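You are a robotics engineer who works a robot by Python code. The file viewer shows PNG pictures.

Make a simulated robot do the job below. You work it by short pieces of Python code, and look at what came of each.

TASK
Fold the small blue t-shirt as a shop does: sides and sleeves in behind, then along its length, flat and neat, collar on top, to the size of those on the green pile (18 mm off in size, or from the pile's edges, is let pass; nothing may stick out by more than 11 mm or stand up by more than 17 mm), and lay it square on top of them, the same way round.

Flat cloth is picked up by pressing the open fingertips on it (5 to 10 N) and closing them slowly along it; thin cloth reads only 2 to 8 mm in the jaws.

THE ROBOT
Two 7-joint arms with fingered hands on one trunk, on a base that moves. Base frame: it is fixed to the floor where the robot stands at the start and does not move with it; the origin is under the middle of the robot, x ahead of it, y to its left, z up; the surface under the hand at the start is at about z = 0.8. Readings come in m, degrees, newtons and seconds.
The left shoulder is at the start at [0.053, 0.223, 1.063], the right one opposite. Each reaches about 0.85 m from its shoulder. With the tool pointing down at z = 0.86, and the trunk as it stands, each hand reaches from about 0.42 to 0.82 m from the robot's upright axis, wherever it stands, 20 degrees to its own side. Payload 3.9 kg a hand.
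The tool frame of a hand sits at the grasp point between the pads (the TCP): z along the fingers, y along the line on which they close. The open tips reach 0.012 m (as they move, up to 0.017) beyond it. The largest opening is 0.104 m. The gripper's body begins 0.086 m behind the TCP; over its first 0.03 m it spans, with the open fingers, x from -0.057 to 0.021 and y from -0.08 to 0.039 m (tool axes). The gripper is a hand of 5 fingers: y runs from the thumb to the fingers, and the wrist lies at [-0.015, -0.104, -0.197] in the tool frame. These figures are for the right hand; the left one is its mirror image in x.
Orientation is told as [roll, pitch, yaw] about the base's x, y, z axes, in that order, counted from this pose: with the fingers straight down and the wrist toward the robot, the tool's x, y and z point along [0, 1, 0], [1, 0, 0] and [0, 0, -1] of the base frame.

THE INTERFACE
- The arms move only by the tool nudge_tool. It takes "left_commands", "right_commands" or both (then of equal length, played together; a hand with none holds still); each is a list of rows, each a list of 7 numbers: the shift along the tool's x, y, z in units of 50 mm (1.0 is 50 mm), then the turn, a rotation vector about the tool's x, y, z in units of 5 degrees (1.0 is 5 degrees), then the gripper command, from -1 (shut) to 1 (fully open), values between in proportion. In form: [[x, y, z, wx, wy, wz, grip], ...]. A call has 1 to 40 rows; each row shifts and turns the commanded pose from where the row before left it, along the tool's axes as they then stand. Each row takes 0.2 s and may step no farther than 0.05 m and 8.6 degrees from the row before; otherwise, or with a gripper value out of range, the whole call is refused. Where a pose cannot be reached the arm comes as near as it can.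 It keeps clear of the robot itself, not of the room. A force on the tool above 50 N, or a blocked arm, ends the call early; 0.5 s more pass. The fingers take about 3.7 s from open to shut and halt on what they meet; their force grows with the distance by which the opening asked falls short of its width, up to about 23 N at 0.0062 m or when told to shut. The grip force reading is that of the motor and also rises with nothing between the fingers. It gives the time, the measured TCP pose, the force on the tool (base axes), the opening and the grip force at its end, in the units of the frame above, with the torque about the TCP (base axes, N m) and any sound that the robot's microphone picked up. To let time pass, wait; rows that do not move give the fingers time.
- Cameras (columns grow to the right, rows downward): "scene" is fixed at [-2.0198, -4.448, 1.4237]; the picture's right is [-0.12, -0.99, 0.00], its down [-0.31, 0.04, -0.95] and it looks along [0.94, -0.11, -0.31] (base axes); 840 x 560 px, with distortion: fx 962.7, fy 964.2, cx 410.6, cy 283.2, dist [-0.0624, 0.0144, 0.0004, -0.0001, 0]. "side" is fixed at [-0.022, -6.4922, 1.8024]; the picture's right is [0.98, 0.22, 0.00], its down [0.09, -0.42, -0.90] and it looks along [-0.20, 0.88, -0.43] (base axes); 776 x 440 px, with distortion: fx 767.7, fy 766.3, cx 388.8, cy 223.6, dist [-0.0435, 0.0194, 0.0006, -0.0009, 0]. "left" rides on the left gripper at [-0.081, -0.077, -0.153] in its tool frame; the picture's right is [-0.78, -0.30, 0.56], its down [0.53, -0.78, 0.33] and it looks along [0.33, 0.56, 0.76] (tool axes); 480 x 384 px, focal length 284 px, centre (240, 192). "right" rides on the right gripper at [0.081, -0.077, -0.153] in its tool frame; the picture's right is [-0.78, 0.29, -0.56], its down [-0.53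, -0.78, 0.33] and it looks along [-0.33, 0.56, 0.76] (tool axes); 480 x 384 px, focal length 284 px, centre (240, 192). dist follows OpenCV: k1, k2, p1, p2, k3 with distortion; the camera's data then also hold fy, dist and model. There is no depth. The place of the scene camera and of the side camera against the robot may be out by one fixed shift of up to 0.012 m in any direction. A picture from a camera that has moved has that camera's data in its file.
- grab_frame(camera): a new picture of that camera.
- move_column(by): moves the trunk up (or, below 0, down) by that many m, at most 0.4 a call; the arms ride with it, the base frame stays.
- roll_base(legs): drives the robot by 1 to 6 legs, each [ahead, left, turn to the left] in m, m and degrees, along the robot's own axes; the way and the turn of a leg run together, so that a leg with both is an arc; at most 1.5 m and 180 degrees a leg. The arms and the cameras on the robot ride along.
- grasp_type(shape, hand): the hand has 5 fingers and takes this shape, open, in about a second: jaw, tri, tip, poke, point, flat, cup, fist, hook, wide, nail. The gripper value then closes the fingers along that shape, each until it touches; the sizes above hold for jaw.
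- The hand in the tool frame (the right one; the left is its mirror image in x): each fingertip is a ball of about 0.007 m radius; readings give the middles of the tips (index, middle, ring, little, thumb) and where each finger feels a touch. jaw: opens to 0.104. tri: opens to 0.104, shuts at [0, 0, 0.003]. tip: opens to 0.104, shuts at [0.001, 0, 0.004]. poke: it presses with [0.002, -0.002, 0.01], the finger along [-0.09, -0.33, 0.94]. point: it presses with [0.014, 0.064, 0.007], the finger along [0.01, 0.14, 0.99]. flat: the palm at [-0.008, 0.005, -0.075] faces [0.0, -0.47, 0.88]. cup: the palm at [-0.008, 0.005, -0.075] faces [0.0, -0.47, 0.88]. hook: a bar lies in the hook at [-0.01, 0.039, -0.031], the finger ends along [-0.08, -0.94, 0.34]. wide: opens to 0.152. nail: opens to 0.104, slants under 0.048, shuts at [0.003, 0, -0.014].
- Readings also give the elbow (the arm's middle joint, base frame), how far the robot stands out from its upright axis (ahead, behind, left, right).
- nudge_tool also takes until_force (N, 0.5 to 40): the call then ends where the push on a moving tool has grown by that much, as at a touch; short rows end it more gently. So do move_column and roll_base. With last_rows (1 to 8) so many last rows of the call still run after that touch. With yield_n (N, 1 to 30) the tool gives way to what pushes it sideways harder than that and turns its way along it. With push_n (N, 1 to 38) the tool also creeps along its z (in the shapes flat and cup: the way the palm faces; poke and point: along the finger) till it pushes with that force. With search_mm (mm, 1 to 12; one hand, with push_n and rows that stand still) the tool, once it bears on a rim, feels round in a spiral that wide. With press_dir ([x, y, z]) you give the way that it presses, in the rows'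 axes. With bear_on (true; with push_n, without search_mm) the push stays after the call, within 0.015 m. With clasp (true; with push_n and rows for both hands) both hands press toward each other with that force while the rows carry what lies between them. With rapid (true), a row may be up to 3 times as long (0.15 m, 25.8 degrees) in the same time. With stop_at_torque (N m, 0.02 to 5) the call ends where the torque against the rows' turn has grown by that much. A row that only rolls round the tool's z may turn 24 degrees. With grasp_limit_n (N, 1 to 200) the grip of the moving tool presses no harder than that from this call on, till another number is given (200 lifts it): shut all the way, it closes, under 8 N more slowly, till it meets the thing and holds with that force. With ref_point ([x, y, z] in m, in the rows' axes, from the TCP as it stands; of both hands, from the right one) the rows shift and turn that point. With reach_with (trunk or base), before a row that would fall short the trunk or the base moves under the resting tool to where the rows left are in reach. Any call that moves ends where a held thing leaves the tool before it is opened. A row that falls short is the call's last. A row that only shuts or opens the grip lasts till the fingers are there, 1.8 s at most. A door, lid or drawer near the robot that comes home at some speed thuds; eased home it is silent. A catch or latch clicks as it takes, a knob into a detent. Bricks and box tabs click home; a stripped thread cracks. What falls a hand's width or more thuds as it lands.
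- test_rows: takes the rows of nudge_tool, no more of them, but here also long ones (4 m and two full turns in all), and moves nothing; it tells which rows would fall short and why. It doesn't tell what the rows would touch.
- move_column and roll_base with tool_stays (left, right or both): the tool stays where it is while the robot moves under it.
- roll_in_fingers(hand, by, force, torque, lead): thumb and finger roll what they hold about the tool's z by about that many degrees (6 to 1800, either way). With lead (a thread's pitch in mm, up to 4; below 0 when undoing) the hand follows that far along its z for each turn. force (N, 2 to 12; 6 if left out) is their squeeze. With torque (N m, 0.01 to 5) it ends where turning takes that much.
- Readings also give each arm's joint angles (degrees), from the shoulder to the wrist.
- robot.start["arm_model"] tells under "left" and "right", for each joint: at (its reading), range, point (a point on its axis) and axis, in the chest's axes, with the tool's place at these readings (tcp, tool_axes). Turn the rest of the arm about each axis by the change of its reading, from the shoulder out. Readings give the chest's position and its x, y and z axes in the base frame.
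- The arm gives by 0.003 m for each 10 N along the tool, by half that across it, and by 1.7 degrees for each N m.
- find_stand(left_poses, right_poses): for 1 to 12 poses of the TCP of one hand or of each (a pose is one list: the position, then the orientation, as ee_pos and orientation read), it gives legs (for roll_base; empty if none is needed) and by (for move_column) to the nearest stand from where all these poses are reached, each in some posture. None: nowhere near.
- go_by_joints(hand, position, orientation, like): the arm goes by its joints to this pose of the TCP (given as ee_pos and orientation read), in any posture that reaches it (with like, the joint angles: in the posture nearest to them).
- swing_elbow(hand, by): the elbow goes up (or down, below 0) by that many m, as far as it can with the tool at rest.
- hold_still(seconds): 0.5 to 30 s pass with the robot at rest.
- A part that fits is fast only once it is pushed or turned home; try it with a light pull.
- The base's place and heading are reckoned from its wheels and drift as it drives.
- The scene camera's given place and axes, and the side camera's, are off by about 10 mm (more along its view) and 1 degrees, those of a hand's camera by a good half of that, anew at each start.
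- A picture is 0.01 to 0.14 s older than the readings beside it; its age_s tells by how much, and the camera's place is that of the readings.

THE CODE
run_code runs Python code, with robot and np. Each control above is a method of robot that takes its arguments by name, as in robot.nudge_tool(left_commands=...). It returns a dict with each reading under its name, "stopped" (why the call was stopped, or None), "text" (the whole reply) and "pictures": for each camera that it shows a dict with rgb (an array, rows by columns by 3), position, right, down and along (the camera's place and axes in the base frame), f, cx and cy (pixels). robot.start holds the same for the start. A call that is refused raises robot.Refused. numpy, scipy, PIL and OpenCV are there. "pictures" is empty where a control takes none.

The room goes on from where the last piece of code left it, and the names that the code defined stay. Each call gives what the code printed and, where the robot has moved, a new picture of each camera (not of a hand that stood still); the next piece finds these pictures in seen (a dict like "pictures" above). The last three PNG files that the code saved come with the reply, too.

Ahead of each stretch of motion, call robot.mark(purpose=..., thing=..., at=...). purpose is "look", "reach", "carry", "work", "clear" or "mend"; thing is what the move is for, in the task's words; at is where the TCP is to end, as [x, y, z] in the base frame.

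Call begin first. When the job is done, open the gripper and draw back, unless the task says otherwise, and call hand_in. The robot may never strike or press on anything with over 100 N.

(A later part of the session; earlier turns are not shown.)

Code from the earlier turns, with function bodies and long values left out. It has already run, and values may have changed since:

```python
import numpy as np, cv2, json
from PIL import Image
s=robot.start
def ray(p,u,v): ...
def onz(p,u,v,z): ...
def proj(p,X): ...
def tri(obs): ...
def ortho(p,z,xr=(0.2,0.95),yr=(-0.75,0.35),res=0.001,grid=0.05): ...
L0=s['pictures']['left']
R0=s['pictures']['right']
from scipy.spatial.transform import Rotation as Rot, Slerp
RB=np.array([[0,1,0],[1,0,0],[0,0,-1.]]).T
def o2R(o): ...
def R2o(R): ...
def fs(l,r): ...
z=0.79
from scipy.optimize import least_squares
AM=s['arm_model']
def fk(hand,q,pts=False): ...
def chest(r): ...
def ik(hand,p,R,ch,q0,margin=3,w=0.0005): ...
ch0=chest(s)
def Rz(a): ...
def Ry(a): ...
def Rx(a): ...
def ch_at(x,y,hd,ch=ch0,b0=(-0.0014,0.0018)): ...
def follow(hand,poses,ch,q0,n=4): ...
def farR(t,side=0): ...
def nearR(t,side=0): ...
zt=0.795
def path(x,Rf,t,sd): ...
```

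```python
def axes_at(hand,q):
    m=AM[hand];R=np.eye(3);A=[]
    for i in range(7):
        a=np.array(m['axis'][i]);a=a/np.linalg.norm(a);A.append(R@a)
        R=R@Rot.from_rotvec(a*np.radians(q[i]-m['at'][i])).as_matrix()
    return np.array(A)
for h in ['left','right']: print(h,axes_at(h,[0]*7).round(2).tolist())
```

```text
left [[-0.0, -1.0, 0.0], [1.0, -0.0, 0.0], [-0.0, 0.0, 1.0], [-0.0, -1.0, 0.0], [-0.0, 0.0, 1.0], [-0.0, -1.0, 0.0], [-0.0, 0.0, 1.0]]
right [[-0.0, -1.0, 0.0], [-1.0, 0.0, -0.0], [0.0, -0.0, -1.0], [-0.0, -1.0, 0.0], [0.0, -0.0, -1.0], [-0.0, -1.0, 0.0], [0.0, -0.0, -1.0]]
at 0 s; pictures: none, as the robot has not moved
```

```python
import itertools,warnings
warnings.filterwarnings('ignore')
G={}
for h in ['left','right']:
    T,RT,P=fk(h,[0]*7,True);u,_,vt=np.linalg.svd(RT);RT=u@vt
    G[h]=dict(S=P[1],E=P[3]-P[1],F=P[5]-P[3],RT=RT,w=RT.T@(P[5]-T),sg=1 if h=='left' else -1,rg=np.array(AM[h]['range']))
    G[h]['E'][1]=0;G[h]['F'][1]=0
PS=np.radians(np.arange(0,360,3))
def aik(h,p,R,ch):
    g=G[h];pl=ch[1].T@(np.array(p)-ch[0]);Rl=ch[1].T@R
    W=pl+Rl@g['w'];d=W-g['S'];D=np.linalg.norm(d)
    qs=np.arange(8,144,0.25);th=np.radians(qs)
    F=g['F'];V=np.stack([g['E'][0]+F[0]*np.cos(th)-F[2]*np.sin(th),0*th,g['E'][2]+F[0]*np.sin(th)+F[2]*np.cos(th)],-1)
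    Ds=np.linalg.norm(V,axis=1)
    if D>Ds.max() or D<Ds.min(): return None
    i=np.argmin(abs(Ds-D));q4=qs[i];v=V[i]/Ds[i];n=d/D
    ax=np.cross(v,n);Ra=Rot.from_rotvec(ax/np.linalg.norm(ax)*np.arccos(np.clip(v@n,-1,1)))
    Rs=Rot.from_rotvec(PS[:,None]*n)*Ra
    e=Rs.as_euler('YXZ',degrees=True);sg=g['sg']
    e2=np.stack([e[:,0]+180,180-e[:,1],e[:,2]+180],-1);e2=(e2+180)%360-180
    Rw=(Rs*Rot.from_euler('y',-q4,degrees=True)).inv()*Rot.from_matrix(Rl@g['RT'].T)
    w=Rw.as_euler('ZYZ',degrees=True);w2=np.stack([w[:,0]+180,-w[:,1],w[:,2]+180],-1);w2=(w2+180)%360-180
    El=(Rs.apply(g['E'])+g['S'])@ch[1].T+ch[0]
    out=[]
    for ee in (e,e2):
        for ww in (w,w2):
            q=np.c_[-ee[:,0],sg*ee[:,1],sg*ee[:,2],np.full(len(PS),q4),sg*ww[:,0],-ww[:,1],sg*ww[:,2]]
            m=np.minimum(q-g['rg'][:,0],g['rg'][:,1]-q).min(1)
            out.append(np.c_[q,m,El])
    o=np.vstack(out);return o[o[:,7]>0]
def best(h,p,R,ch,br,zel=0.96):
    o=aik(h,p,R,ch)
    if o is None: return None
    o=o[(np.sign(o[:,5])==br)&(o[:,10]>zel)&(o[:,1]>-5)]
    if not len(o): return None
    return o[np.argmax(o[:,7])]
for h in ['left','right']:
    o=aik(h,s[h+'_ee_pos'],o2R(s[h+'_orientation']),ch0)
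    print(o[np.argmin(np.abs(o[:,:7]-s[h+'_joint angles']).sum(1))].round(2))
def HR(yaw,t,side=0): return Rx(side)@Ry(-t)@Rz(yaw)@RB
def path2(x,yaw,t,sd=20):
    f=lambda sdd=0:HR(yaw,t,sdd)
    return [([x,-0.157,zt],f()),([x,-0.29,zt+0.2],f()),([x,-0.157,zt+0.01],f(-sd)),([x,-0.367,zt],f()),([x,-0.23,zt+0.2],f()),([x,-0.367,zt+0.01],f(sd))]
def score(h,x,yaw,t,ch,br):
    r=[best(h,p,R,ch,br) for p,R in path2(x,yaw,t)]
    return min(-1 if a is None else a[7] for a in r)
res=[]
for dx,yb,hd in itertools.product([0.04,0.09],[-0.05,-0.15,-0.26,-0.37,-0.47],[-45,-30,-15,0,15,30,45]):
    ch=ch_at(dx,yb,hd)
    for far,near in [('left','right'),('right','left')]:
        brs={'left':-1,'right':1}
        fy=-90 if far=='left' else 90
        sf=[score(far,0.865,fy,t,ch,brs[far]) for t in (20,35)]
        if max(sf)<0: continue
        sn={(yw,t,b):score(near,0.415,yw,t,ch,b*brs[near]) for yw in (-fy,fy) for t in (0,20) for b in (1,-1)}
        print(dx,yb,hd,far,np.round(sf),{k:int(v) for k,v in sn.items() if v>0})
```

```text
[123.64  15.25 -79.07  91.5   78.6  -97.99  74.37  17.01   0.34   0.29
   1.2 ]
[ 123.34   76.86  -72.27  117.5   -89.75   96.42 -139.86   18.58    0.14
   -0.54    1.11]
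0.04 -0.15 -45 left [-1. 36.] {}
0.04 -0.15 30 right [-1. 31.] {}
0.04 -0.15 45 right [-1. 42.] {}
0.04 -0.26 -45 left [36. 31.] {}
0.04 -0.26 -30 left [-1. 31.] {}
0.04 -0.26 30 right [-1. 33.] {}
0.04 -0.26 45 right [38. 47.] {}
0.04 -0.37 -45 left [-1. 31.] {}
0.04 -0.37 -30 left [-1. 30.] {}
0.04 -0.37 45 right [-1. 38.] {}
0.09 -0.05 -45 left [-1. 22.] {(90, 20, 1): 21, (90, 20, -1): 21}
0.09 -0.05 30 right [-1. 32.] {}
0.09 -0.05 45 right [-1. 36.] {}
0.09 -0.15 -45 left [36. 47.] {}
0.09 -0.15 -30 left [-1. 25.] {(90, 20, 1): 7, (90, 20, -1): 18}
0.09 -0.15 15 right [-1. 40.] {}
0.09 -0.15 30 right [34. 48.] {}
0.09 -0.15 45 right [44. 46.] {}
0.09 -0.26 -45 left [38. 34.] {}
0.09 -0.26 -30 left [32. 32.] {}
0.09 -0.26 -15 left [-1. 18.] {}
0.09 -0.26 15 right [-1. 20.] {}
0.09 -0.26 30 right [34. 43.] {}
0.09 -0.26 45 right [41. 37.] {}
0.09 -0.37 -45 left [38. 27.] {}
0.09 -0.37 -30 left [33. 28.] {}
0.09 -0.37 -15 left [-1. 33.] {}
0.09 -0.37 30 right [-1. 27.] {(-90, 20, 1): 18, (-90, 20, -1): 6}
0.09 -0.37 45 right [38. 30.] {}
0.09 -0.47 -45 left [-1. 33.] {}
0.09 -0.47 -30 left [-1. 32.] {}
0.09 -0.47 45 right [-1. 26.] {(-90, 20, 1): 21, (-90, 20, -1): 21}
at 0 s; pictures: none, as the robot has not moved
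```

```python
def mg(h,p,R,ch,br,zel=0.95):
    a=best(h,p,R,ch,br,zel);return -1 if a is None else int(a[7])
for dx,yb,hd in [(0.09,-0.26,-15),(0.09,-0.26,-30),(0.04,-0.26,-30),(0.09,-0.15,-30),(0.09,-0.15,-45),(0.09,-0.05,-45),(0.09,-0.05,-60),(0.09,0.05,-60),(0.09,-0.15,-60)]:
    ch=ch_at(dx,yb,hd);print(dx,yb,hd,'far',[[mg('left',p,R,ch,-1) for p,R in path2(0.86,-90,t)] for t in (20,35)])
    for yw in (90,-90):
        print('    ',yw,[[mg('right',p,R,ch,1) for p,R in path2(0.42,yw,t)] for t in (-15,0,20,35)])
```

```text
0.09 -0.26 -15 far [[33, -1, 25, -1, 24, -1], [57, 50, 40, 38, 55, 24]]
     90 [[18, 34, -1, 36, 31, 40], [-1, 29, -1, 25, 27, 28], [19, 17, -1, 12, 14, 14], [12, 8, -1, 4, 13, 7]]
     -90 [[-1, -1, -1, 13, -1, 30], [-1, -1, -1, 16, -1, 25], [-1, -1, -1, 6, -1, 14], [-1, -1, -1, -1, -1, 9]]
0.09 -0.26 -30 far [[57, 49, 46, 47, 47, 35], [68, 61, 37, 65, 58, 57]]
     90 [[-1, 25, -1, 35, -1, 42], [-1, 30, -1, 39, 21, 41], [-1, 28, -1, 24, 23, 27], [-1, 14, -1, 15, 11, 18]]
     -90 [[-1, -1, -1, -1, -1, 16], [-1, -1, -1, -1, -1, 21], [-1, -1, -1, -1, -1, 21], [-1, -1, -1, -1, -1, 17]]
0.04 -0.26 -30 far [[31, 17, 17, -1, 25, -1], [55, 53, 40, 45, 55, 34]]
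     90 [[-1, 19, -1, 29, -1, 34], [-1, 25, -1, 36, -1, 42], [-1, 31, -1, 34, 22, 38], [-1, 23, -1, 25, 14, 28]]
     -90 [[-1, -1, -1, -1, -1, -1], [-1, -1, -1, -1, -1, 18], [-1, -1, -1, -1, -1, 20], [-1, -1, -1, -1, -1, 19]]
0.09 -0.15 -30 far [[57, 37, 50, 16, 47, -1], [69, 61, 50, 47, 61, 28]]
     90 [[22, 39, -1, 44, 32, 42], [24, 42, -1, 42, 36, 48], [15, 27, 7, 27, 27, 33], [12, 15, 6, 18, 16, 25]]
     -90 [[-1, -1, -1, 15, -1, 29], [-1, -1, -1, 20, -1, 31], [-1, 18, -1, 21, -1, 17], [-1, 18, -1, 16, -1, 10]]
0.09 -0.15 -45 far [[63, 51, 48, 53, 49, 39], [57, 59, 52, 69, 58, 59]]
     90 [[-1, 19, -1, 25, -1, 27], [-1, 26, -1, 34, 20, 37], [-1, 36, -1, 40, 28, 48], [13, 27, -1, 31, 27, 38]]
     -90 [[-1, -1, -1, -1, -1, -1], [-1, -1, -1, -1, -1, 22], [-1, -1, -1, 2, -1, 28], [-1, -1, -1, 6, -1, 20]]
0.09 -0.05 -45 far [[67, 45, 54, 24, 52, -1], [61, 59, 60, 48, 59, 26]]
     90 [[-1, 24, -1, 28, 22, 19], [23, 35, -1, 39, 30, 36], [32, 45, 21, 50, 40, 52], [26, 33, 25, 41, 29, 51]]
     -90 [[-1, -1, -1, 8, -1, 24], [-1, -1, -1, 21, -1, 32], [-1, 22, -1, 26, -1, 31], [-1, 22, -1, 22, -1, 22]]
0.09 -0.05 -60 far [[63, 50, 52, 54, 48, 36], [51, 57, 39, 68, 55, 57]]
     90 [[-1, -1, -1, -1, -1, -1], [-1, -1, -1, -1, -1, -1], [-1, 26, -1, 30, 23, 29], [22, 35, -1, 38, 30, 38]]
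     -90 [[-1, -1, -1, -1, -1, -1], [-1, -1, -1, -1, -1, -1], [-1, -1, -1, 18, -1, 27], [-1, -1, -1, 20, -1, 31]]
0.09 0.05 -60 far [[71, 45, 60, 15, 51, -1], [58, 59, 56, 44, 57, -1]]
     90 [[-1, -1, -1, -1, -1, -1], [-1, -1, -1, -1, -1, -1], [25, 29, 19, 28, 28, 19], [32, 38, 26, 38, 37, 33]]
     -90 [[-1, -1, -1, -1, -1, -1], [-1, -1, -1, 18, -1, 22], [-1, 22, -1, 28, -1, 34], [-1, 28, -1, 22, 20, 38]]
0.09 -0.15 -60 far [[43, 46, 33, 70, 49, 54], [40, 53, 24, 59, 49, 60]]
     90 [[-1, -1, -1, -1, -1, -1], [-1, -1, -1, -1, -1, -1], [-1, 19, -1, 26, -1, 28], [-1, 26, -1, 33, 19, 36]]
     -90 [[-1, -1, -1, -1, -1, -1], [-1, -1, -1, -1, -1, -1], [-1, -1, -1, -1, -1, -1], [-1, -1, -1, -1, -1, 20]]
at 0 s; pictures: none, as the robot has not moved
```

```python
a=ortho(L0,0.0,xr=(-0.3,1.3),yr=(-1.0,1.4),res=0.003,grid=0.2);b=ortho(R0,0.0,xr=(-0.3,1.3),yr=(-1.4,1.0),res=0.003,grid=0.2)
Image.fromarray(np.hstack([a,b])).save('floor.png')
def foldposes(x,yaw,t,yf,inw,sd_top=0,sd_end=20):
    # inw=-1: inward is -y
    f=lambda sdd=0:HR(yaw,t,sdd)
    return [([x,yf,zt],f()),([x,yf+inw*0.09,zt+0.095],f(sd_top/2)),([x,yf+inw*0.18,zt+0.185],f(sd_top)),([x,yf,zt+0.01],f(inw*sd_end))]
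for name,yf,inw in [('L',-0.157,-1),('R',-0.367,1)]:
    out=[]
    for dx,yb,hd in itertools.product([0.03,0.06,0.09],np.arange(-0.6,-0.2,0.05),[15,25,35,45]):
        ch=ch_at(dx,yb,hd)
        sf={t:min(mg('right',p,R,ch,1) for p,R in foldposes(0.86,90,t,yf,inw)) for t in (25,35)}
        if max(sf.values())<10: continue
        sn={(t,st):min(mg('left',p,R,ch,-1) for p,R in foldposes(0.42,-90,t,yf,inw,st)) for t in (0,15,25) for st in (0,-20)}
        if max(sn.values())<10: continue
        print(name,dx,round(yb,2),hd,sf,{k:v for k,v in sn.items() if v>0})
```

```text
L 0.03 -0.4 45 {25: -1, 35: 21} {(15, -20): 24, (25, 0): 21, (25, -20): 28}
L 0.03 -0.35 45 {25: 13, 35: 41} {(15, -20): 19, (25, -20): 22}
L 0.03 -0.3 35 {25: -1, 35: 31} {(0, -20): 18, (15, -20): 23, (25, -20): 26}
L 0.03 -0.25 35 {25: 21, 35: 44} {(25, -20): 18}
L 0.06 -0.45 45 {25: -1, 35: 16} {(0, 0): 20, (0, -20): 25, (15, 0): 27, (15, -20): 33, (25, 0): 31, (25, -20): 35}
L 0.06 -0.4 45 {25: 17, 35: 39} {(0, -20): 21, (15, 0): 21, (15, -20): 28, (25, 0): 25, (25, -20): 32}
L 0.06 -0.35 35 {25: -1, 35: 34} {(0, 0): 20, (0, -20): 28, (15, 0): 25, (15, -20): 33, (25, 0): 27, (25, -20): 29}
L 0.06 -0.35 45 {25: 39, 35: 40} {(15, -20): 22, (25, 0): 18, (25, -20): 25}
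L 0.06 -0.3 25 {25: -1, 35: 20} {(0, 0): 23, (0, -20): 33, (15, 0): 27, (15, -20): 28, (25, 0): 22, (25, -20): 21}
L 0.06 -0.3 35 {25: 30, 35: 46} {(0, -20): 21, (15, -20): 26, (25, 0): 19, (25, -20): 28}
L 0.06 -0.3 45 {25: 45, 35: 40} {(25, -20): 18}
L 0.06 -0.25 25 {25: -1, 35: 38} {(0, -20): 25, (15, 0): 18, (15, -20): 28, (25, 0): 19, (25, -20): 23}
L 0.06 -0.25 35 {25: 43, 35: 46} {(15, -20): 18, (25, -20): 19}
L 0.09 -0.45 45 {25: 8, 35: 31} {(0, 0): 24, (0, -20): 29, (15, 0): 31, (15, -20): 36, (25, 0): 33, (25, -20): 33}
L 0.09 -0.4 35 {25: -1, 35: 32} {(0, 0): 30, (0, -20): 36, (15, 0): 30, (15, -20): 31, (25, 0): 23, (25, -20): 23}
L 0.09 -0.4 45 {25: 39, 35: 29} {(0, 0): 18, (0, -20): 25, (15, 0): 24, (15, -20): 32, (25, 0): 28, (25, -20): 31}
L 0.09 -0.35 25 {25: -1, 35: 21} {(0, 0): 33, (0, -20): 32, (15, 0): 21, (15, -20): 21, (25, 0): 14, (25, -20): 14}
L 0.09 -0.35 35 {25: 32, 35: 37} {(0, 0): 23, (0, -20): 31, (15, 0): 27, (15, -20): 30, (25, 0): 22, (25, -20): 22}
L 0.09 -0.35 45 {25: 39, 35: 30} {(0, -20): 20, (15, -20): 26, (25, 0): 20, (25, -20): 28}
L 0.09 -0.3 25 {25: 16, 35: 40} {(0, 0): 25, (0, -20): 33, (15, 0): 22, (15, -20): 21, (25, 0): 15, (25, -20): 14}
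L 0.09 -0.3 35 {25: 44, 35: 38} {(0, -20): 24, (15, 0): 19, (15, -20): 28, (25, 0): 21, (25, -20): 22}
L 0.09 -0.3 45 {25: 40, 35: 33} {(15, -20): 18, (25, -20): 21}
L 0.09 -0.25 15 {25: -1, 35: 28} {(0, 0): 25, (0, -20): 25, (15, 0): 15, (15, -20): 15, (25, 0): 9, (25, -20): 9}
L 0.09 -0.25 25 {25: 37, 35: 45} {(0, -20): 27, (15, 0): 20, (15, -20): 23, (25, 0): 16, (25, -20): 16}
L 0.09 -0.25 35 {25: 44, 35: 40} {(15, -20): 20, (25, -20): 21}
R 0.06 -0.5 45 {25: -1, 35: 37} {(15, 0): 20, (15, -20): 20, (25, 0): 24, (25, -20): 24}
R 0.06 -0.45 35 {25: -1, 35: 29} {(0, 0): 19, (0, -20): 19, (15, 0): 24, (15, -20): 24, (25, 0): 27, (25, -20): 27}
R 0.06 -0.4 35 {25: 23, 35: 45} {(25, 0): 18, (25, -20): 18}
R 0.06 -0.35 25 {25: -1, 35: 35} {(25, 0): 19, (25, -20): 19}
R 0.09 -0.55 45 {25: -1, 35: 30} {(0, 0): 22, (0, -20): 15, (15, 0): 31, (15, -20): 26, (25, 0): 31, (25, -20): 31}
R 0.09 -0.5 35 {25: -1, 35: 27} {(0, 0): 28, (0, -20): 24, (15, 0): 30, (15, -20): 30, (25, 0): 23, (25, -20): 23}
R 0.09 -0.5 45 {25: 35, 35: 34} {(0, 0): 18, (0, -20): 18, (15, 0): 24, (15, -20): 24, (25, 0): 27, (25, -20): 27}
R 0.09 -0.45 35 {25: 26, 35: 40} {(0, 0): 22, (0, -20): 22, (15, 0): 26, (15, -20): 26, (25, 0): 23, (25, -20): 24}
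R 0.09 -0.45 45 {25: 39, 35: 35} {(25, 0): 19, (25, -20): 19}
R 0.09 -0.4 25 {25: -1, 35: 38} {(0, 0): 25, (0, -20): 25, (15, 0): 21, (15, -20): 21, (25, 0): 14, (25, -20): 14}
R 0.09 -0.4 35 {25: 43, 35: 40} {(25, 0): 19, (25, -20): 19}
R 0.09 -0.35 15 {25: -1, 35: 24} {(0, 0): 24, (0, -20): 24, (15, 0): 14, (15, -20): 13, (25, 0): 7, (25, -20): 6}
R 0.09 -0.35 25 {25: 32, 35: 44} {(15, 0): 18, (15, -20): 18, (25, 0): 15, (25, -20): 14}
R 0.09 -0.3 15 {25: -1, 35: 37} {(0, 0): 18, (0, -20): 18, (15, 0): 16, (15, -20): 14, (25, 0): 10, (25, -20): 8}
at 0 s; pictures: floor.png
```

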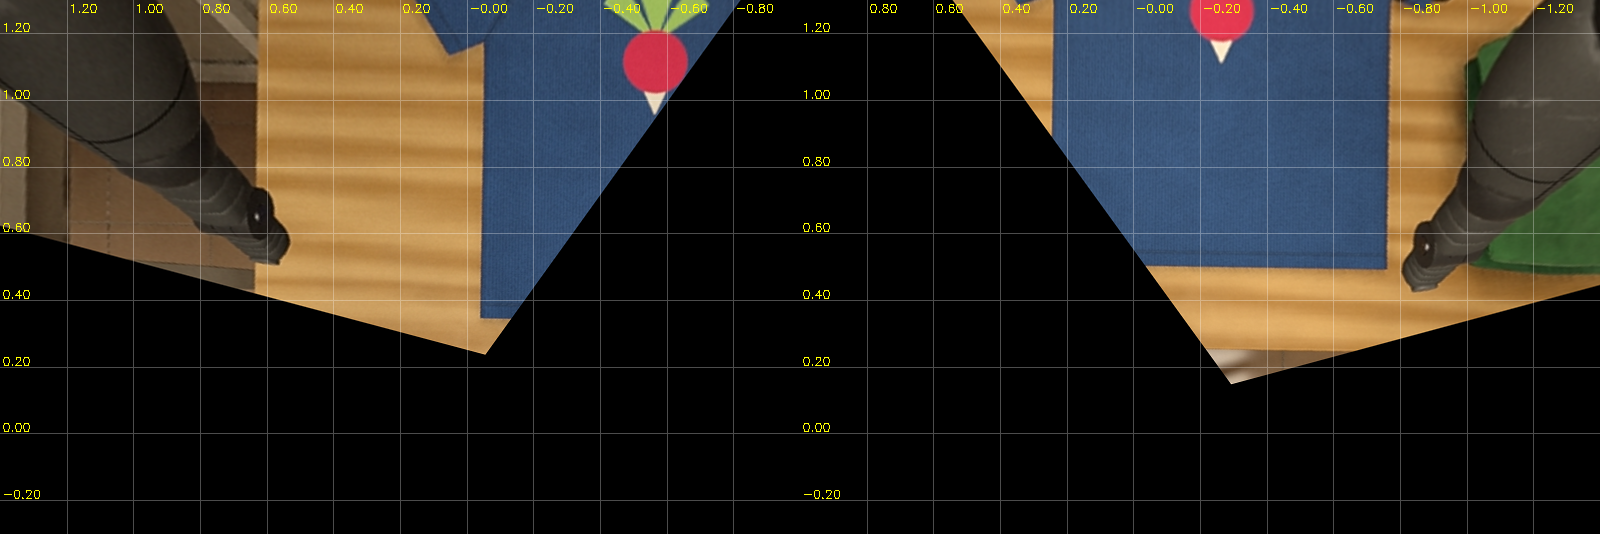

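```python
robot.mark(purpose="reach",thing="small blue t-shirt",at=[0.50,-0.35,1.09])
r=robot.roll_base(legs=[[0,-0.34,0]])
print(r['text'])
def grab(c):
    a=robot.grab_frame(camera=c);return a['pictures'][c]
L1=grab('left');R1=grab('right')
Image.fromarray(ortho(R1,0.82,xr=(0.25,0.95),yr=(-1.0,-0.2),res=0.0007)).save('oR.png')
Image.fromarray(R1['rgb']).resize((1440,1152),Image.LANCZOS).save('r.png')
```

```text
clock: 3.1
left_ee_pos: [0.5054, -0.3426, 1.0941]
left_orientation: [0.1, 0.1, 0.0]
left_contact_force: [-0.3, -0.1, 0.7]
left_wrist_torque: [0.04, 0.02, 0.02]
left_opening: 0.1037
left_gripper_force: 0.1
left_shape: jaw
left_fingertips: [[-0.0064, 0.058, 0.0035], [0.0106, 0.0588, 0.0042], [0.028, 0.0605, 0.0003], [0.0426, 0.0573, -0.0192], [0.0002, -0.0596, 0.0023]]
left_joint angles: [124.4, 15.6, -79.8, 91.8, 79.3, -97.4, 74.6]
left_elbow: [0.342, -0.042, 1.206]
right_ee_pos: [0.4136, -0.677, 1.0824]
right_orientation: [0.0, 0.1, -0.1]
right_contact_force: [0.0, 0.0, 0.2]
right_wrist_torque: [0.0, 0.02, 0.0]
right_opening: 0.1037
right_gripper_force: 0.1
right_shape: jaw
right_fingertips: [[0.006, 0.0579, 0.0031], [-0.0109, 0.0592, 0.0046], [-0.0281, 0.0587, -0.0007], [-0.0421, 0.0571, -0.0197], [0.0, -0.0596, 0.0017]]
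right_joint angles: [119.3, 76.2, -67.3, 117.8, -90.3, 97.9, -139.2]
right_elbow: [0.14, -0.87, 1.104]
trunk travel left (down, up): [-0.186, 0.205]
robot x, y, heading: [0.0002, -0.3339, -0.4]
stands out: [0.58, 0.42, 0.36, 0.61]
chest position: [0.0161, -0.3348, 1.0686]
chest axes: [[0.9884, -0.0011, -0.1517], [0.0013, 1.0, 0.0015], [0.1517, -0.0017, 0.9884]]
at 3 s; pictures: scene, right, left, side, oR.png, r.png
```

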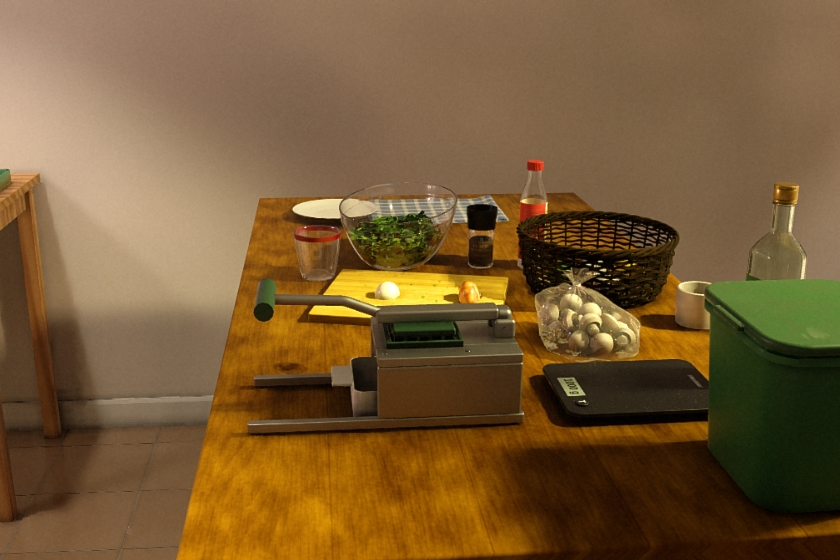

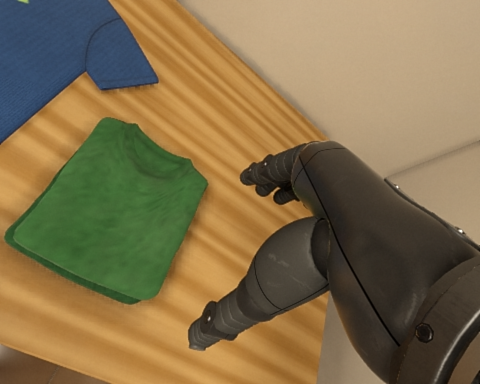

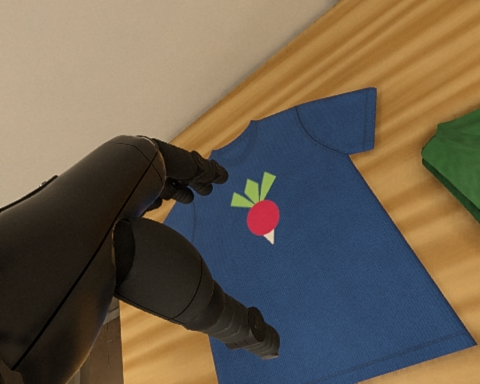

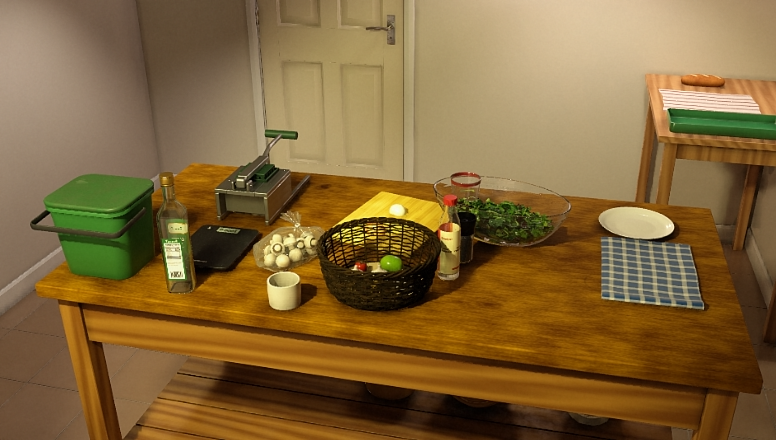

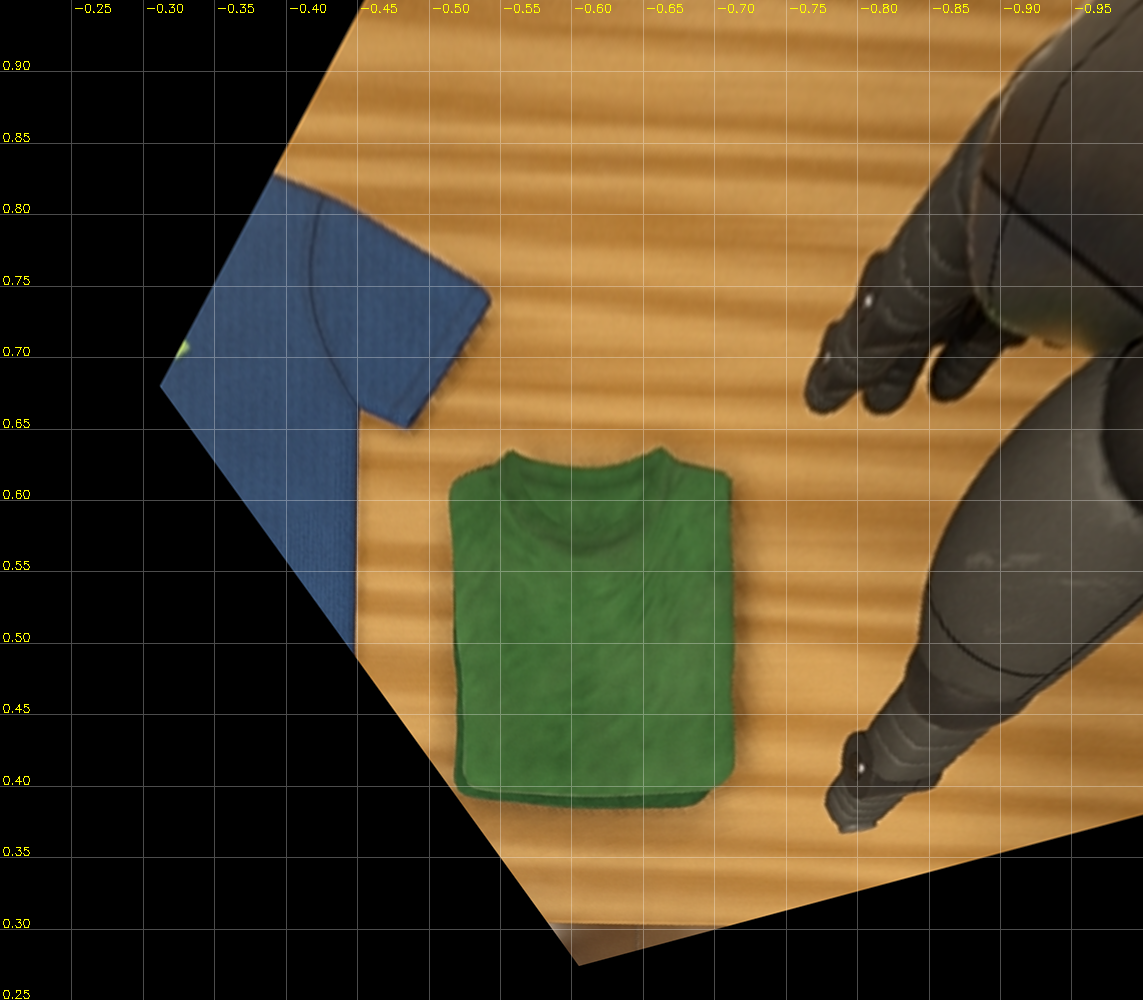

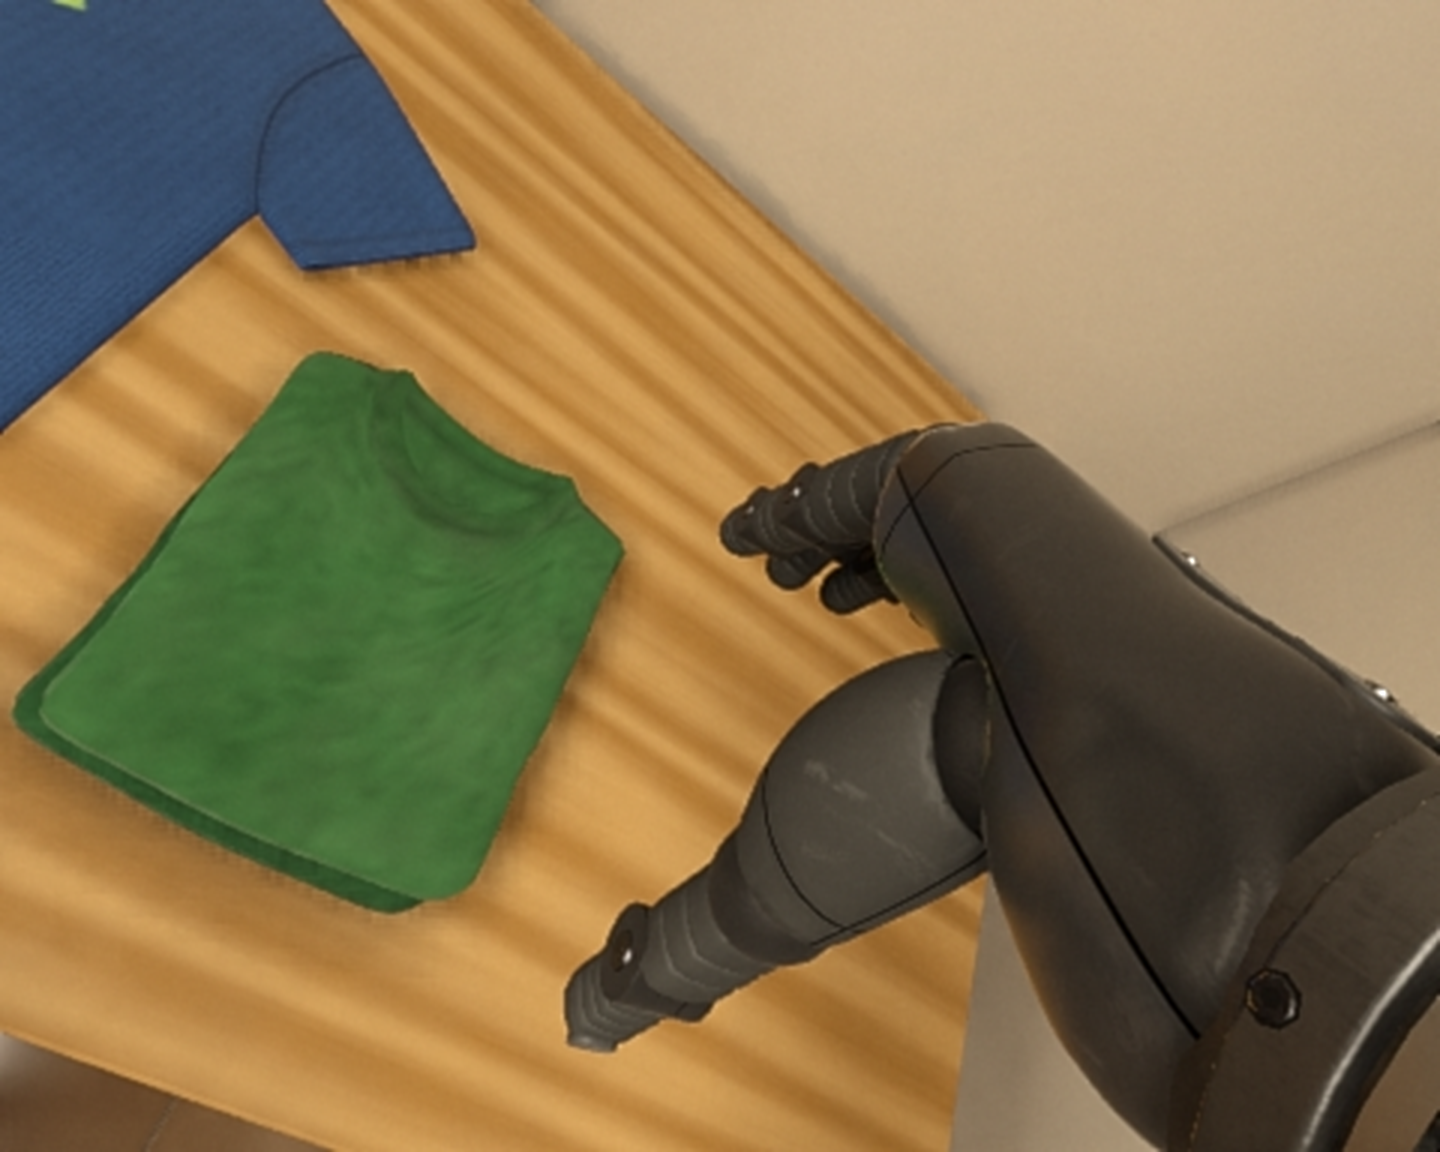

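```python
Image.fromarray(L1['rgb']).resize((1440,1152),Image.LANCZOS).save('l.png')
def u3(a): return ((a[0]+.5)/3-.5,(a[1]+.5)/3-.5)
# wall corner: vertical line, on the back wall
for p,pts in [(R1,[(1165,535),(1438,422)]),(R0,[(1370,678),(1438,660)])]:
    for a in pts:
        o,d=ray(p,*u3(a)); print((o+d*(1.06-o[0])/d[0]).round(3))
print('right edge',onz(R1,*u3((985,880)),0.785),onz(R1,*u3((950,1150)),0.785))
a=ortho(L1,0.82,xr=(0.35,0.7),yr=(-0.8,-0.4),res=0.0007);b=ortho(R0,0.82,xr=(0.35,0.7),yr=(-0.8,-0.4),res=0.0007);c=ortho(R1,0.82,xr=(0.35,0.7),yr=(-0.8,-0.4),res=0.0007)
Image.fromarray(np.hstack([a,b,c])).save('o.png')
```

```text
[ 1.06  -1.284  0.793]
[ 1.06  -1.275  1.056]
[ 1.06  -1.299  0.839]
[ 1.06  -1.292  0.912]
right edge [ 0.57227098 -1.08112489  0.785     ] [ 0.39688213 -1.08093403  0.785     ]
at 3 s; pictures: l.png, o.png
```

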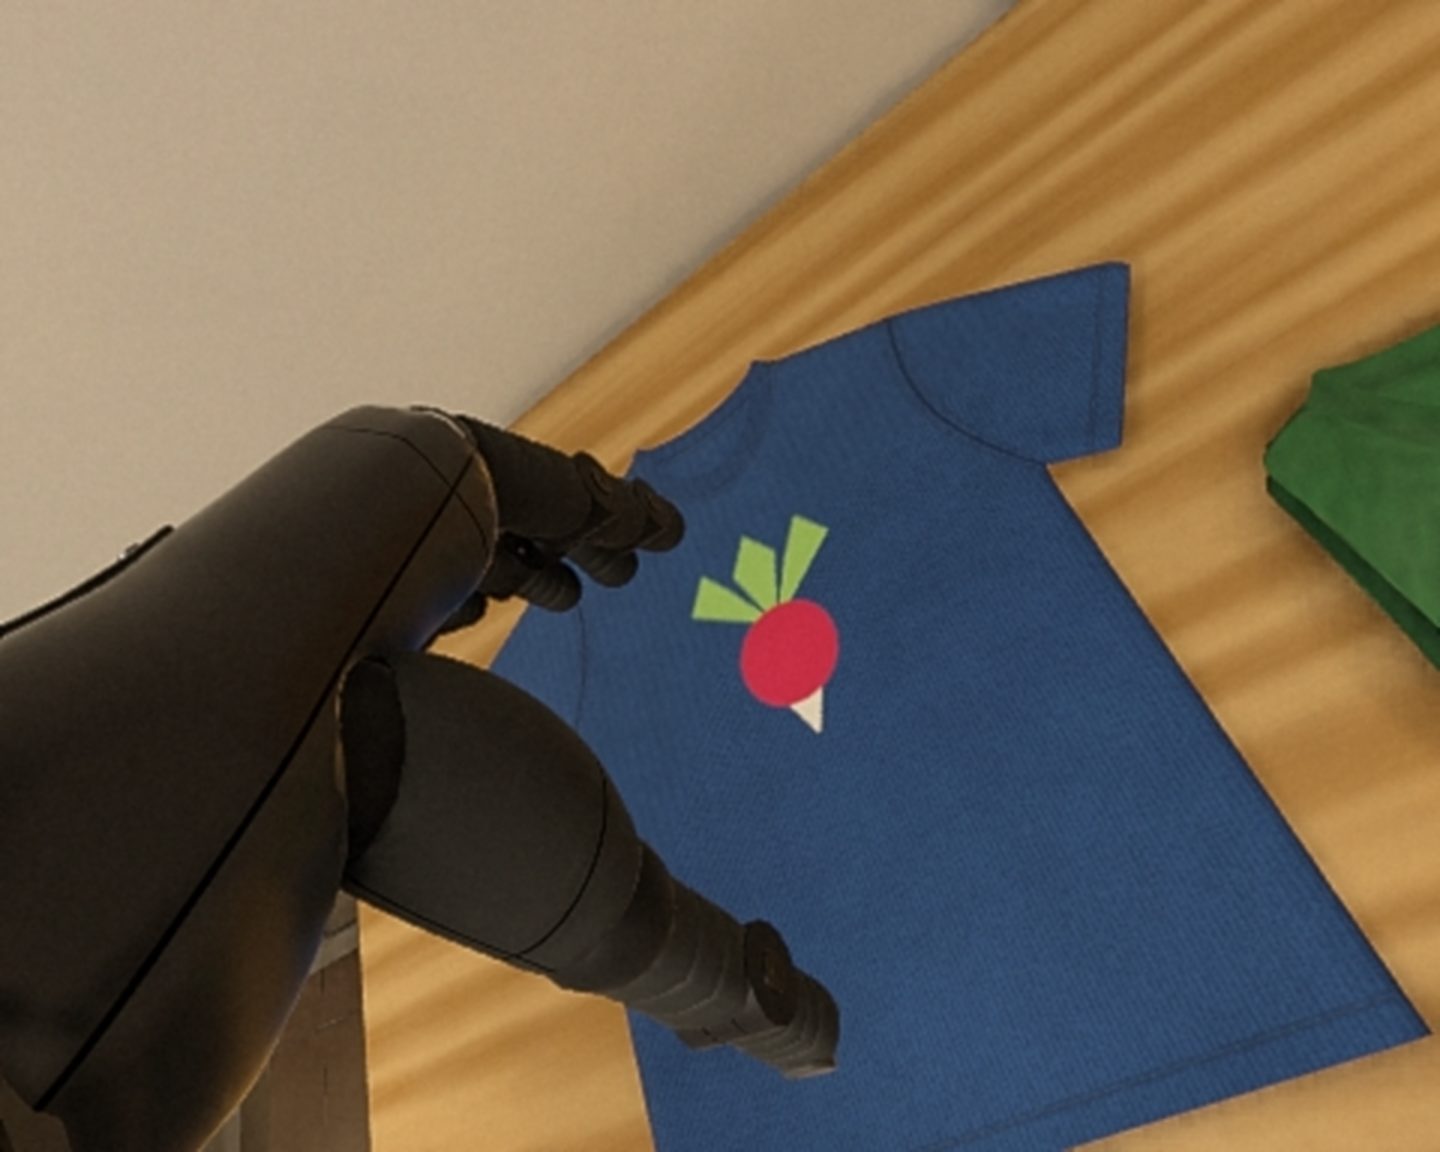

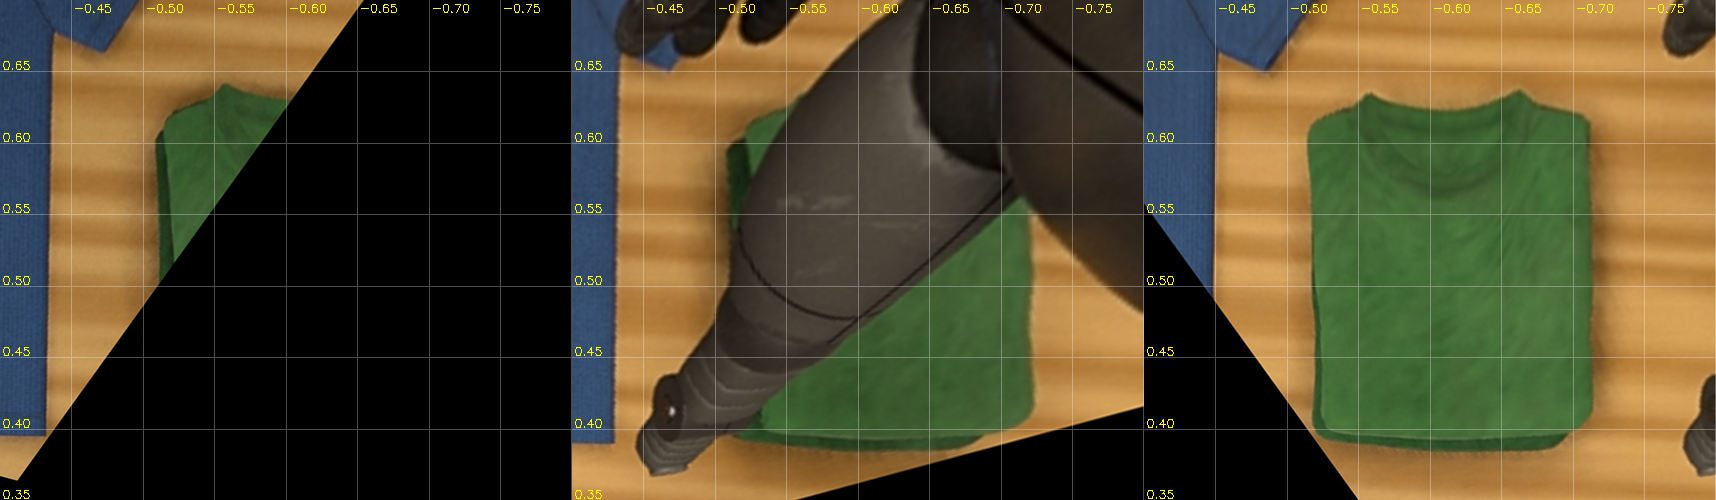

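```python
obs={'L0':dict(tip=(1432,378),leafL1=(1165,299),leafL2=(1169,253),leafR1=(1312,156),leafR2=(1379,157),leafM=(1228,197),neckL=(1019,149),neckR=(1192,18),armpitL=(995,487),slvL2=(950,538),slvL1=(807,472),shoulderL=(925,284),hemL=(1350,1039)),
'R0':dict(tip=(440,459),leafL1=(453,279),leafL2=(493,274),leafR1=(591,349),leafR2=(598,388),leafM=(549,305),neckL=(556,153),neckR=(680,256),armpitL=(215,175),slvL2=(133,137),shoulderL=(408,87),shoulderR=(756,374),slvR2=(755,584),hemR=(541,971)),
'L1':dict(tip=(820,733),leafL1=(693,618),leafL2=(702,577),leafR1=(794,515),leafR2=(829,528),leafM=(743,537),neckL=(636,451),neckR=(754,362),shoulderR=(889,319),armpitR=(1046,464),slvR2=(1121,446),slvR1=(1130,264),hemR=(1431,1035),pneck=(1314,371)),
'R1':dict(leafR2=(86,10),shoulderR=(363,55),armpitR=(258,213),slvR2=(303,269),slvR1=(475,247),pneck=(412,372))}
PIC={'L0':(L0,'left',0),'R0':(R0,'right',0),'L1':(L1,'left',1),'R1':(R1,'right',1)}
def corr(p,c,b=None):
    A=np.array([p['right'],p['down'],p['along']]).T
    q=dict(p);pos=p['position']+A@c[:3];A=A@Rot.from_rotvec(c[3:6]).as_matrix()
    if b is not None:
        Rb=Rz(np.degrees(b[2]));c0=np.array([0,-0.334,0]);pos=Rb@(pos-c0)+c0+[b[0],b[1],0];A=Rb@A
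    q.update(position=pos,right=A[:,0],down=A[:,1],along=A[:,2]);return q
half={'neck':(0.5,0.058),'armpit':(0.3,0.185),'slv1':(0.39,0.285),'slv2':(0.29,0.225),'shoulder':(0.46,0.155),'leaf1':(0.34,0.055),'leaf2':(0.365,0.04)}
hk=list(half)
def model(x):
    x0,y0,th,z=x[15:19];v=x[19:];P={}
    for i,k in enumerate(hk):
        a,b=v[2*i:2*i+2]
        nm={'slv1':('slvL1','slvR1'),'slv2':('slvL2','slvR2'),'leaf1':('leafL1','leafR2'),'leaf2':('leafL2','leafR1')}.get(k,(k+'L',k+'R'))
        P[nm[0]]=(a,b);P[nm[1]]=(a,-b)
    w=v[14:];P['hemL']=(0,w[0]);P['hemR']=(0,-w[0]);P['tip']=(w[1],0);P['leafM']=(w[2],0)
    Q={k:Rz(np.degrees(th))@np.array([a,b,0])+[x0,y0,z] for k,(a,b) in P.items()};Q['pneck']=w[3:6]
    return P,Q
def resid(x):
    P,Q=model(x);o=[]
    for n,(p,h,st) in PIC.items():
        q=corr(p,x[:6] if h=='left' else x[6:12],x[12:15] if st==0 else None)
        for k,a in obs[n].items(): o+=list((proj(q,Q[k])[0]-u3(a))/0.5)
    return np.r_[o,x[:12]/np.tile([.004]*3+[.007]*3,2),x[12:15]/[.004,.005,.005]]
x0=np.r_[np.zeros(15),0.395,-0.26,0,0.785,np.ravel(list(half.values())),0.185,0.22,0.38,0.63,-0.56,0.82]
sol=least_squares(resid,x0,x_scale=0.01);x=sol.x
cov=np.linalg.inv(sol.jac.T@sol.jac)
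print('rms',np.sqrt(np.mean(sol.fun**2)),x[:15].round(4),x[15:19].round(4),np.sqrt(np.diag(cov))[15:19].round(4))
P,Q=model(x);print({k:np.round(v,4).tolist() for k,v in P.items()},Q['pneck'])
CC={'left':x[:6].copy(),'right':x[6:12].copy()}
zp=Q['pneck'][2]
Image.fromarray(ortho(corr(R1,CC['right']),zp,xr=(0.35,0.7),yr=(-0.8,-0.45),res=0.0004,grid=0.02)).save('o.png')
```

```text
rms 0.5372416097590276 [ 0.0041 -0.0001  0.0041 -0.0001  0.005  -0.0028  0.0013 -0.0019 -0.0054
  0.0049  0.0037  0.0013 -0.0001  0.0009 -0.0006] [ 0.3972 -0.2566 -0.0162  0.8053] [0.0035 0.0046 0.0052 0.0069]
{'neckL': [0.4926, 0.0572], 'neckR': [0.4926, -0.0572], 'armpitL': [0.2885, 0.1811], 'armpitR': [0.2885, -0.1811], 'slvL1': [0.3717, 0.2766], 'slvR1': [0.3717, -0.2766], 'slvL2': [0.2751, 0.2167], 'slvR2': [0.2751, -0.2167], 'shoulderL': [0.4455, 0.152], 'shoulderR': [0.4455, -0.152], 'leafL1': [0.3322, 0.0555], 'leafR2': [0.3322, -0.0555], 'leafL2': [0.3563, 0.0387], 'leafR1': [0.3563, -0.0387], 'hemL': [0.0, 0.179], 'hemR': [0.0, -0.179], 'tip': [0.2163, 0.0], 'leafM': [0.3651, 0.0]} [ 0.63606936 -0.55688701  0.82827648]
at 3 s; pictures: o.png
```

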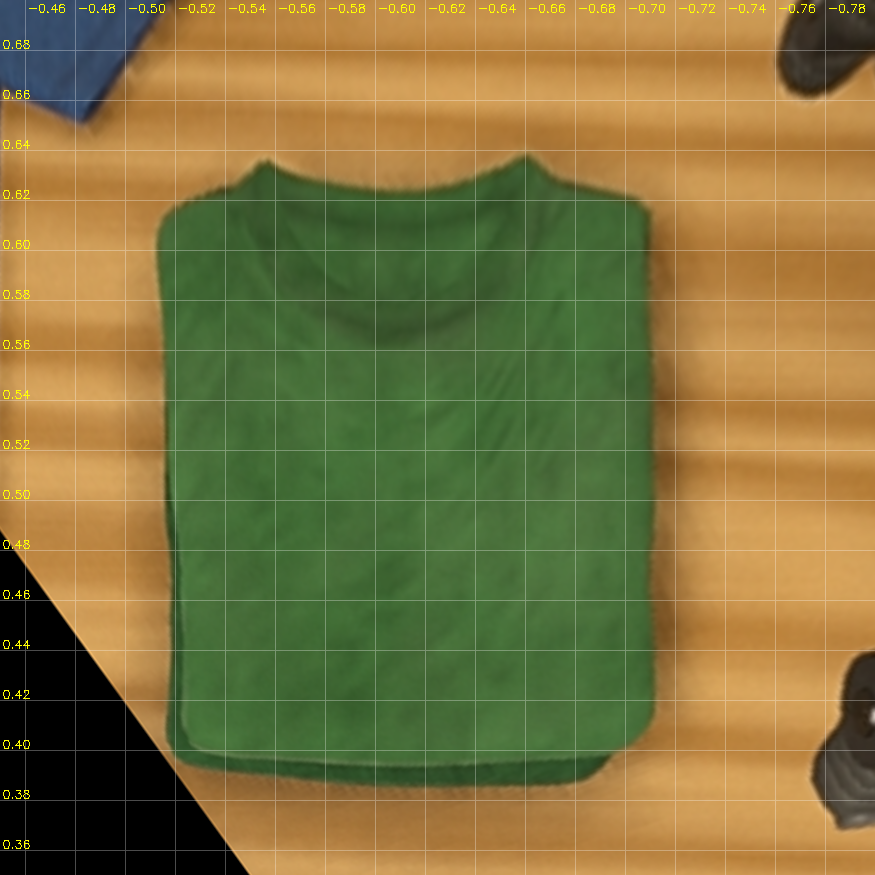

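```python
st={}
def upd(r):
    for k,v in r.items():
        if k not in('pictures','text'): st[k]=v
    return r
upd(r)
def pose(h): return np.array(st[h+'_ee_pos']),o2R(st[h+'_orientation'])
def brief(r,hs=('left','right')):
    upd(r);print('t',r['clock'],'stopped',r['stopped'])
    for h in hs:
        if h+'_ee_pos' in r: print(' ',h,r[h+'_ee_pos'],r[h+'_orientation'],'F',r[h+'_contact_force'],'op',r[h+'_opening'],'gf',r[h+'_gripper_force'],'q',r[h+'_joint angles'],'el',r[h+'_elbow'])
    known=('clock','left_','right_','trunk','robot x','stands','chest')
    for l in r['text'].split('\n'):
        if not l.startswith(known) or 'touch' in l: print('  |',l)
def rows_from(p0,R0_,seq):
    out=[];p=np.array(p0,float);R=R0_
    for pn,Rn,g in seq:
        pn=np.array(pn,float)
        out.append([float(v) for v in np.r_[R.T@(pn-p)/0.05,np.degrees(Rot.from_matrix(R.T@Rn).as_rotvec())/5,g]]);p=pn;R=Rn
    return out
def ease(n):
    t=np.arange(1,n+1)/n;return 0.35*t+0.65*(0.5-0.5*np.cos(np.pi*t))
def slerp(Ra,Rb,t): return Ra@Rot.from_rotvec(t*Rot.from_matrix(Ra.T@Rb).as_rotvec()).as_matrix()
def bez(P,t):
    P=[np.array(p,float) for p in P]
    while len(P)>1: P=[a*(1-t)+b*t for a,b in zip(P[:-1],P[1:])]
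    return P[0]
def seg(P,Ra,Rb,g,n): return [(bez(P,t),slerp(Ra,Rb,t),g) for t in ease(n)]
def cam(h): return corr(grab(h),CC[h])
robot.mark(purpose="reach",thing="small blue t-shirt",at=[0.48,-0.05,1.09])
r=robot.roll_base(legs=[[0.056,0.02,35]]);brief(r);print(r['robot x, y, heading'],r['stands out'],r['chest position'])
for h in ('left','right'):
    r=robot.grasp_type(shape='tip',hand=h);upd(r);print(r[h+'_fingertips'],r[h+'_opening'])
L2=cam('left');R2=cam('right')
Image.fromarray(np.hstack([ortho(L2,0.803,xr=(0.3,1.0),yr=(-0.6,0.1)),ortho(R2,0.803,xr=(0.3,1.0),yr=(-0.6,0.1))])).save('o.png')
```

```text
t 5.6 stopped None
  left [0.4689, -0.0219, 1.0938] [0.1, 0.2, 34.4] F [0.0, -0.4, 0.2] op 0.1037 gf 0.0 q [124.3, 15.6, -79.9, 91.8, 79.3, -97.4, 74.6] el [0.164, 0.134, 1.206]
  right [0.582, -0.3498, 1.0823] [0.0, 0.1, 34.3] F [0.4, 0.0, 0.1] op 0.1037 gf 0.1 q [119.3, 76.2, -67.3, 117.7, -90.3, 97.9, -139.3] el [0.465, -0.664, 1.104]
[0.0453, -0.2994, 34.2] [0.58, 0.42, 0.36, 0.61] [0.0606, -0.2919, 1.0686]
[[-0.0007, 0.0556, 0.0024], [0.0098, -0.0029, -0.0425], [0.0242, -0.0063, -0.0512], [0.037, -0.0085, -0.0537], [0.0002, -0.0596, 0.0023]] 0.1017
[[-0.0004, 0.0586, 0.0023], [-0.0093, -0.0035, -0.0429], [-0.0255, -0.008, -0.0505], [-0.0369, -0.0097, -0.0551], [0.0, -0.0596, 0.0017]] 0.0977
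at 8 s; pictures: scene, right, left, side, o.png
```

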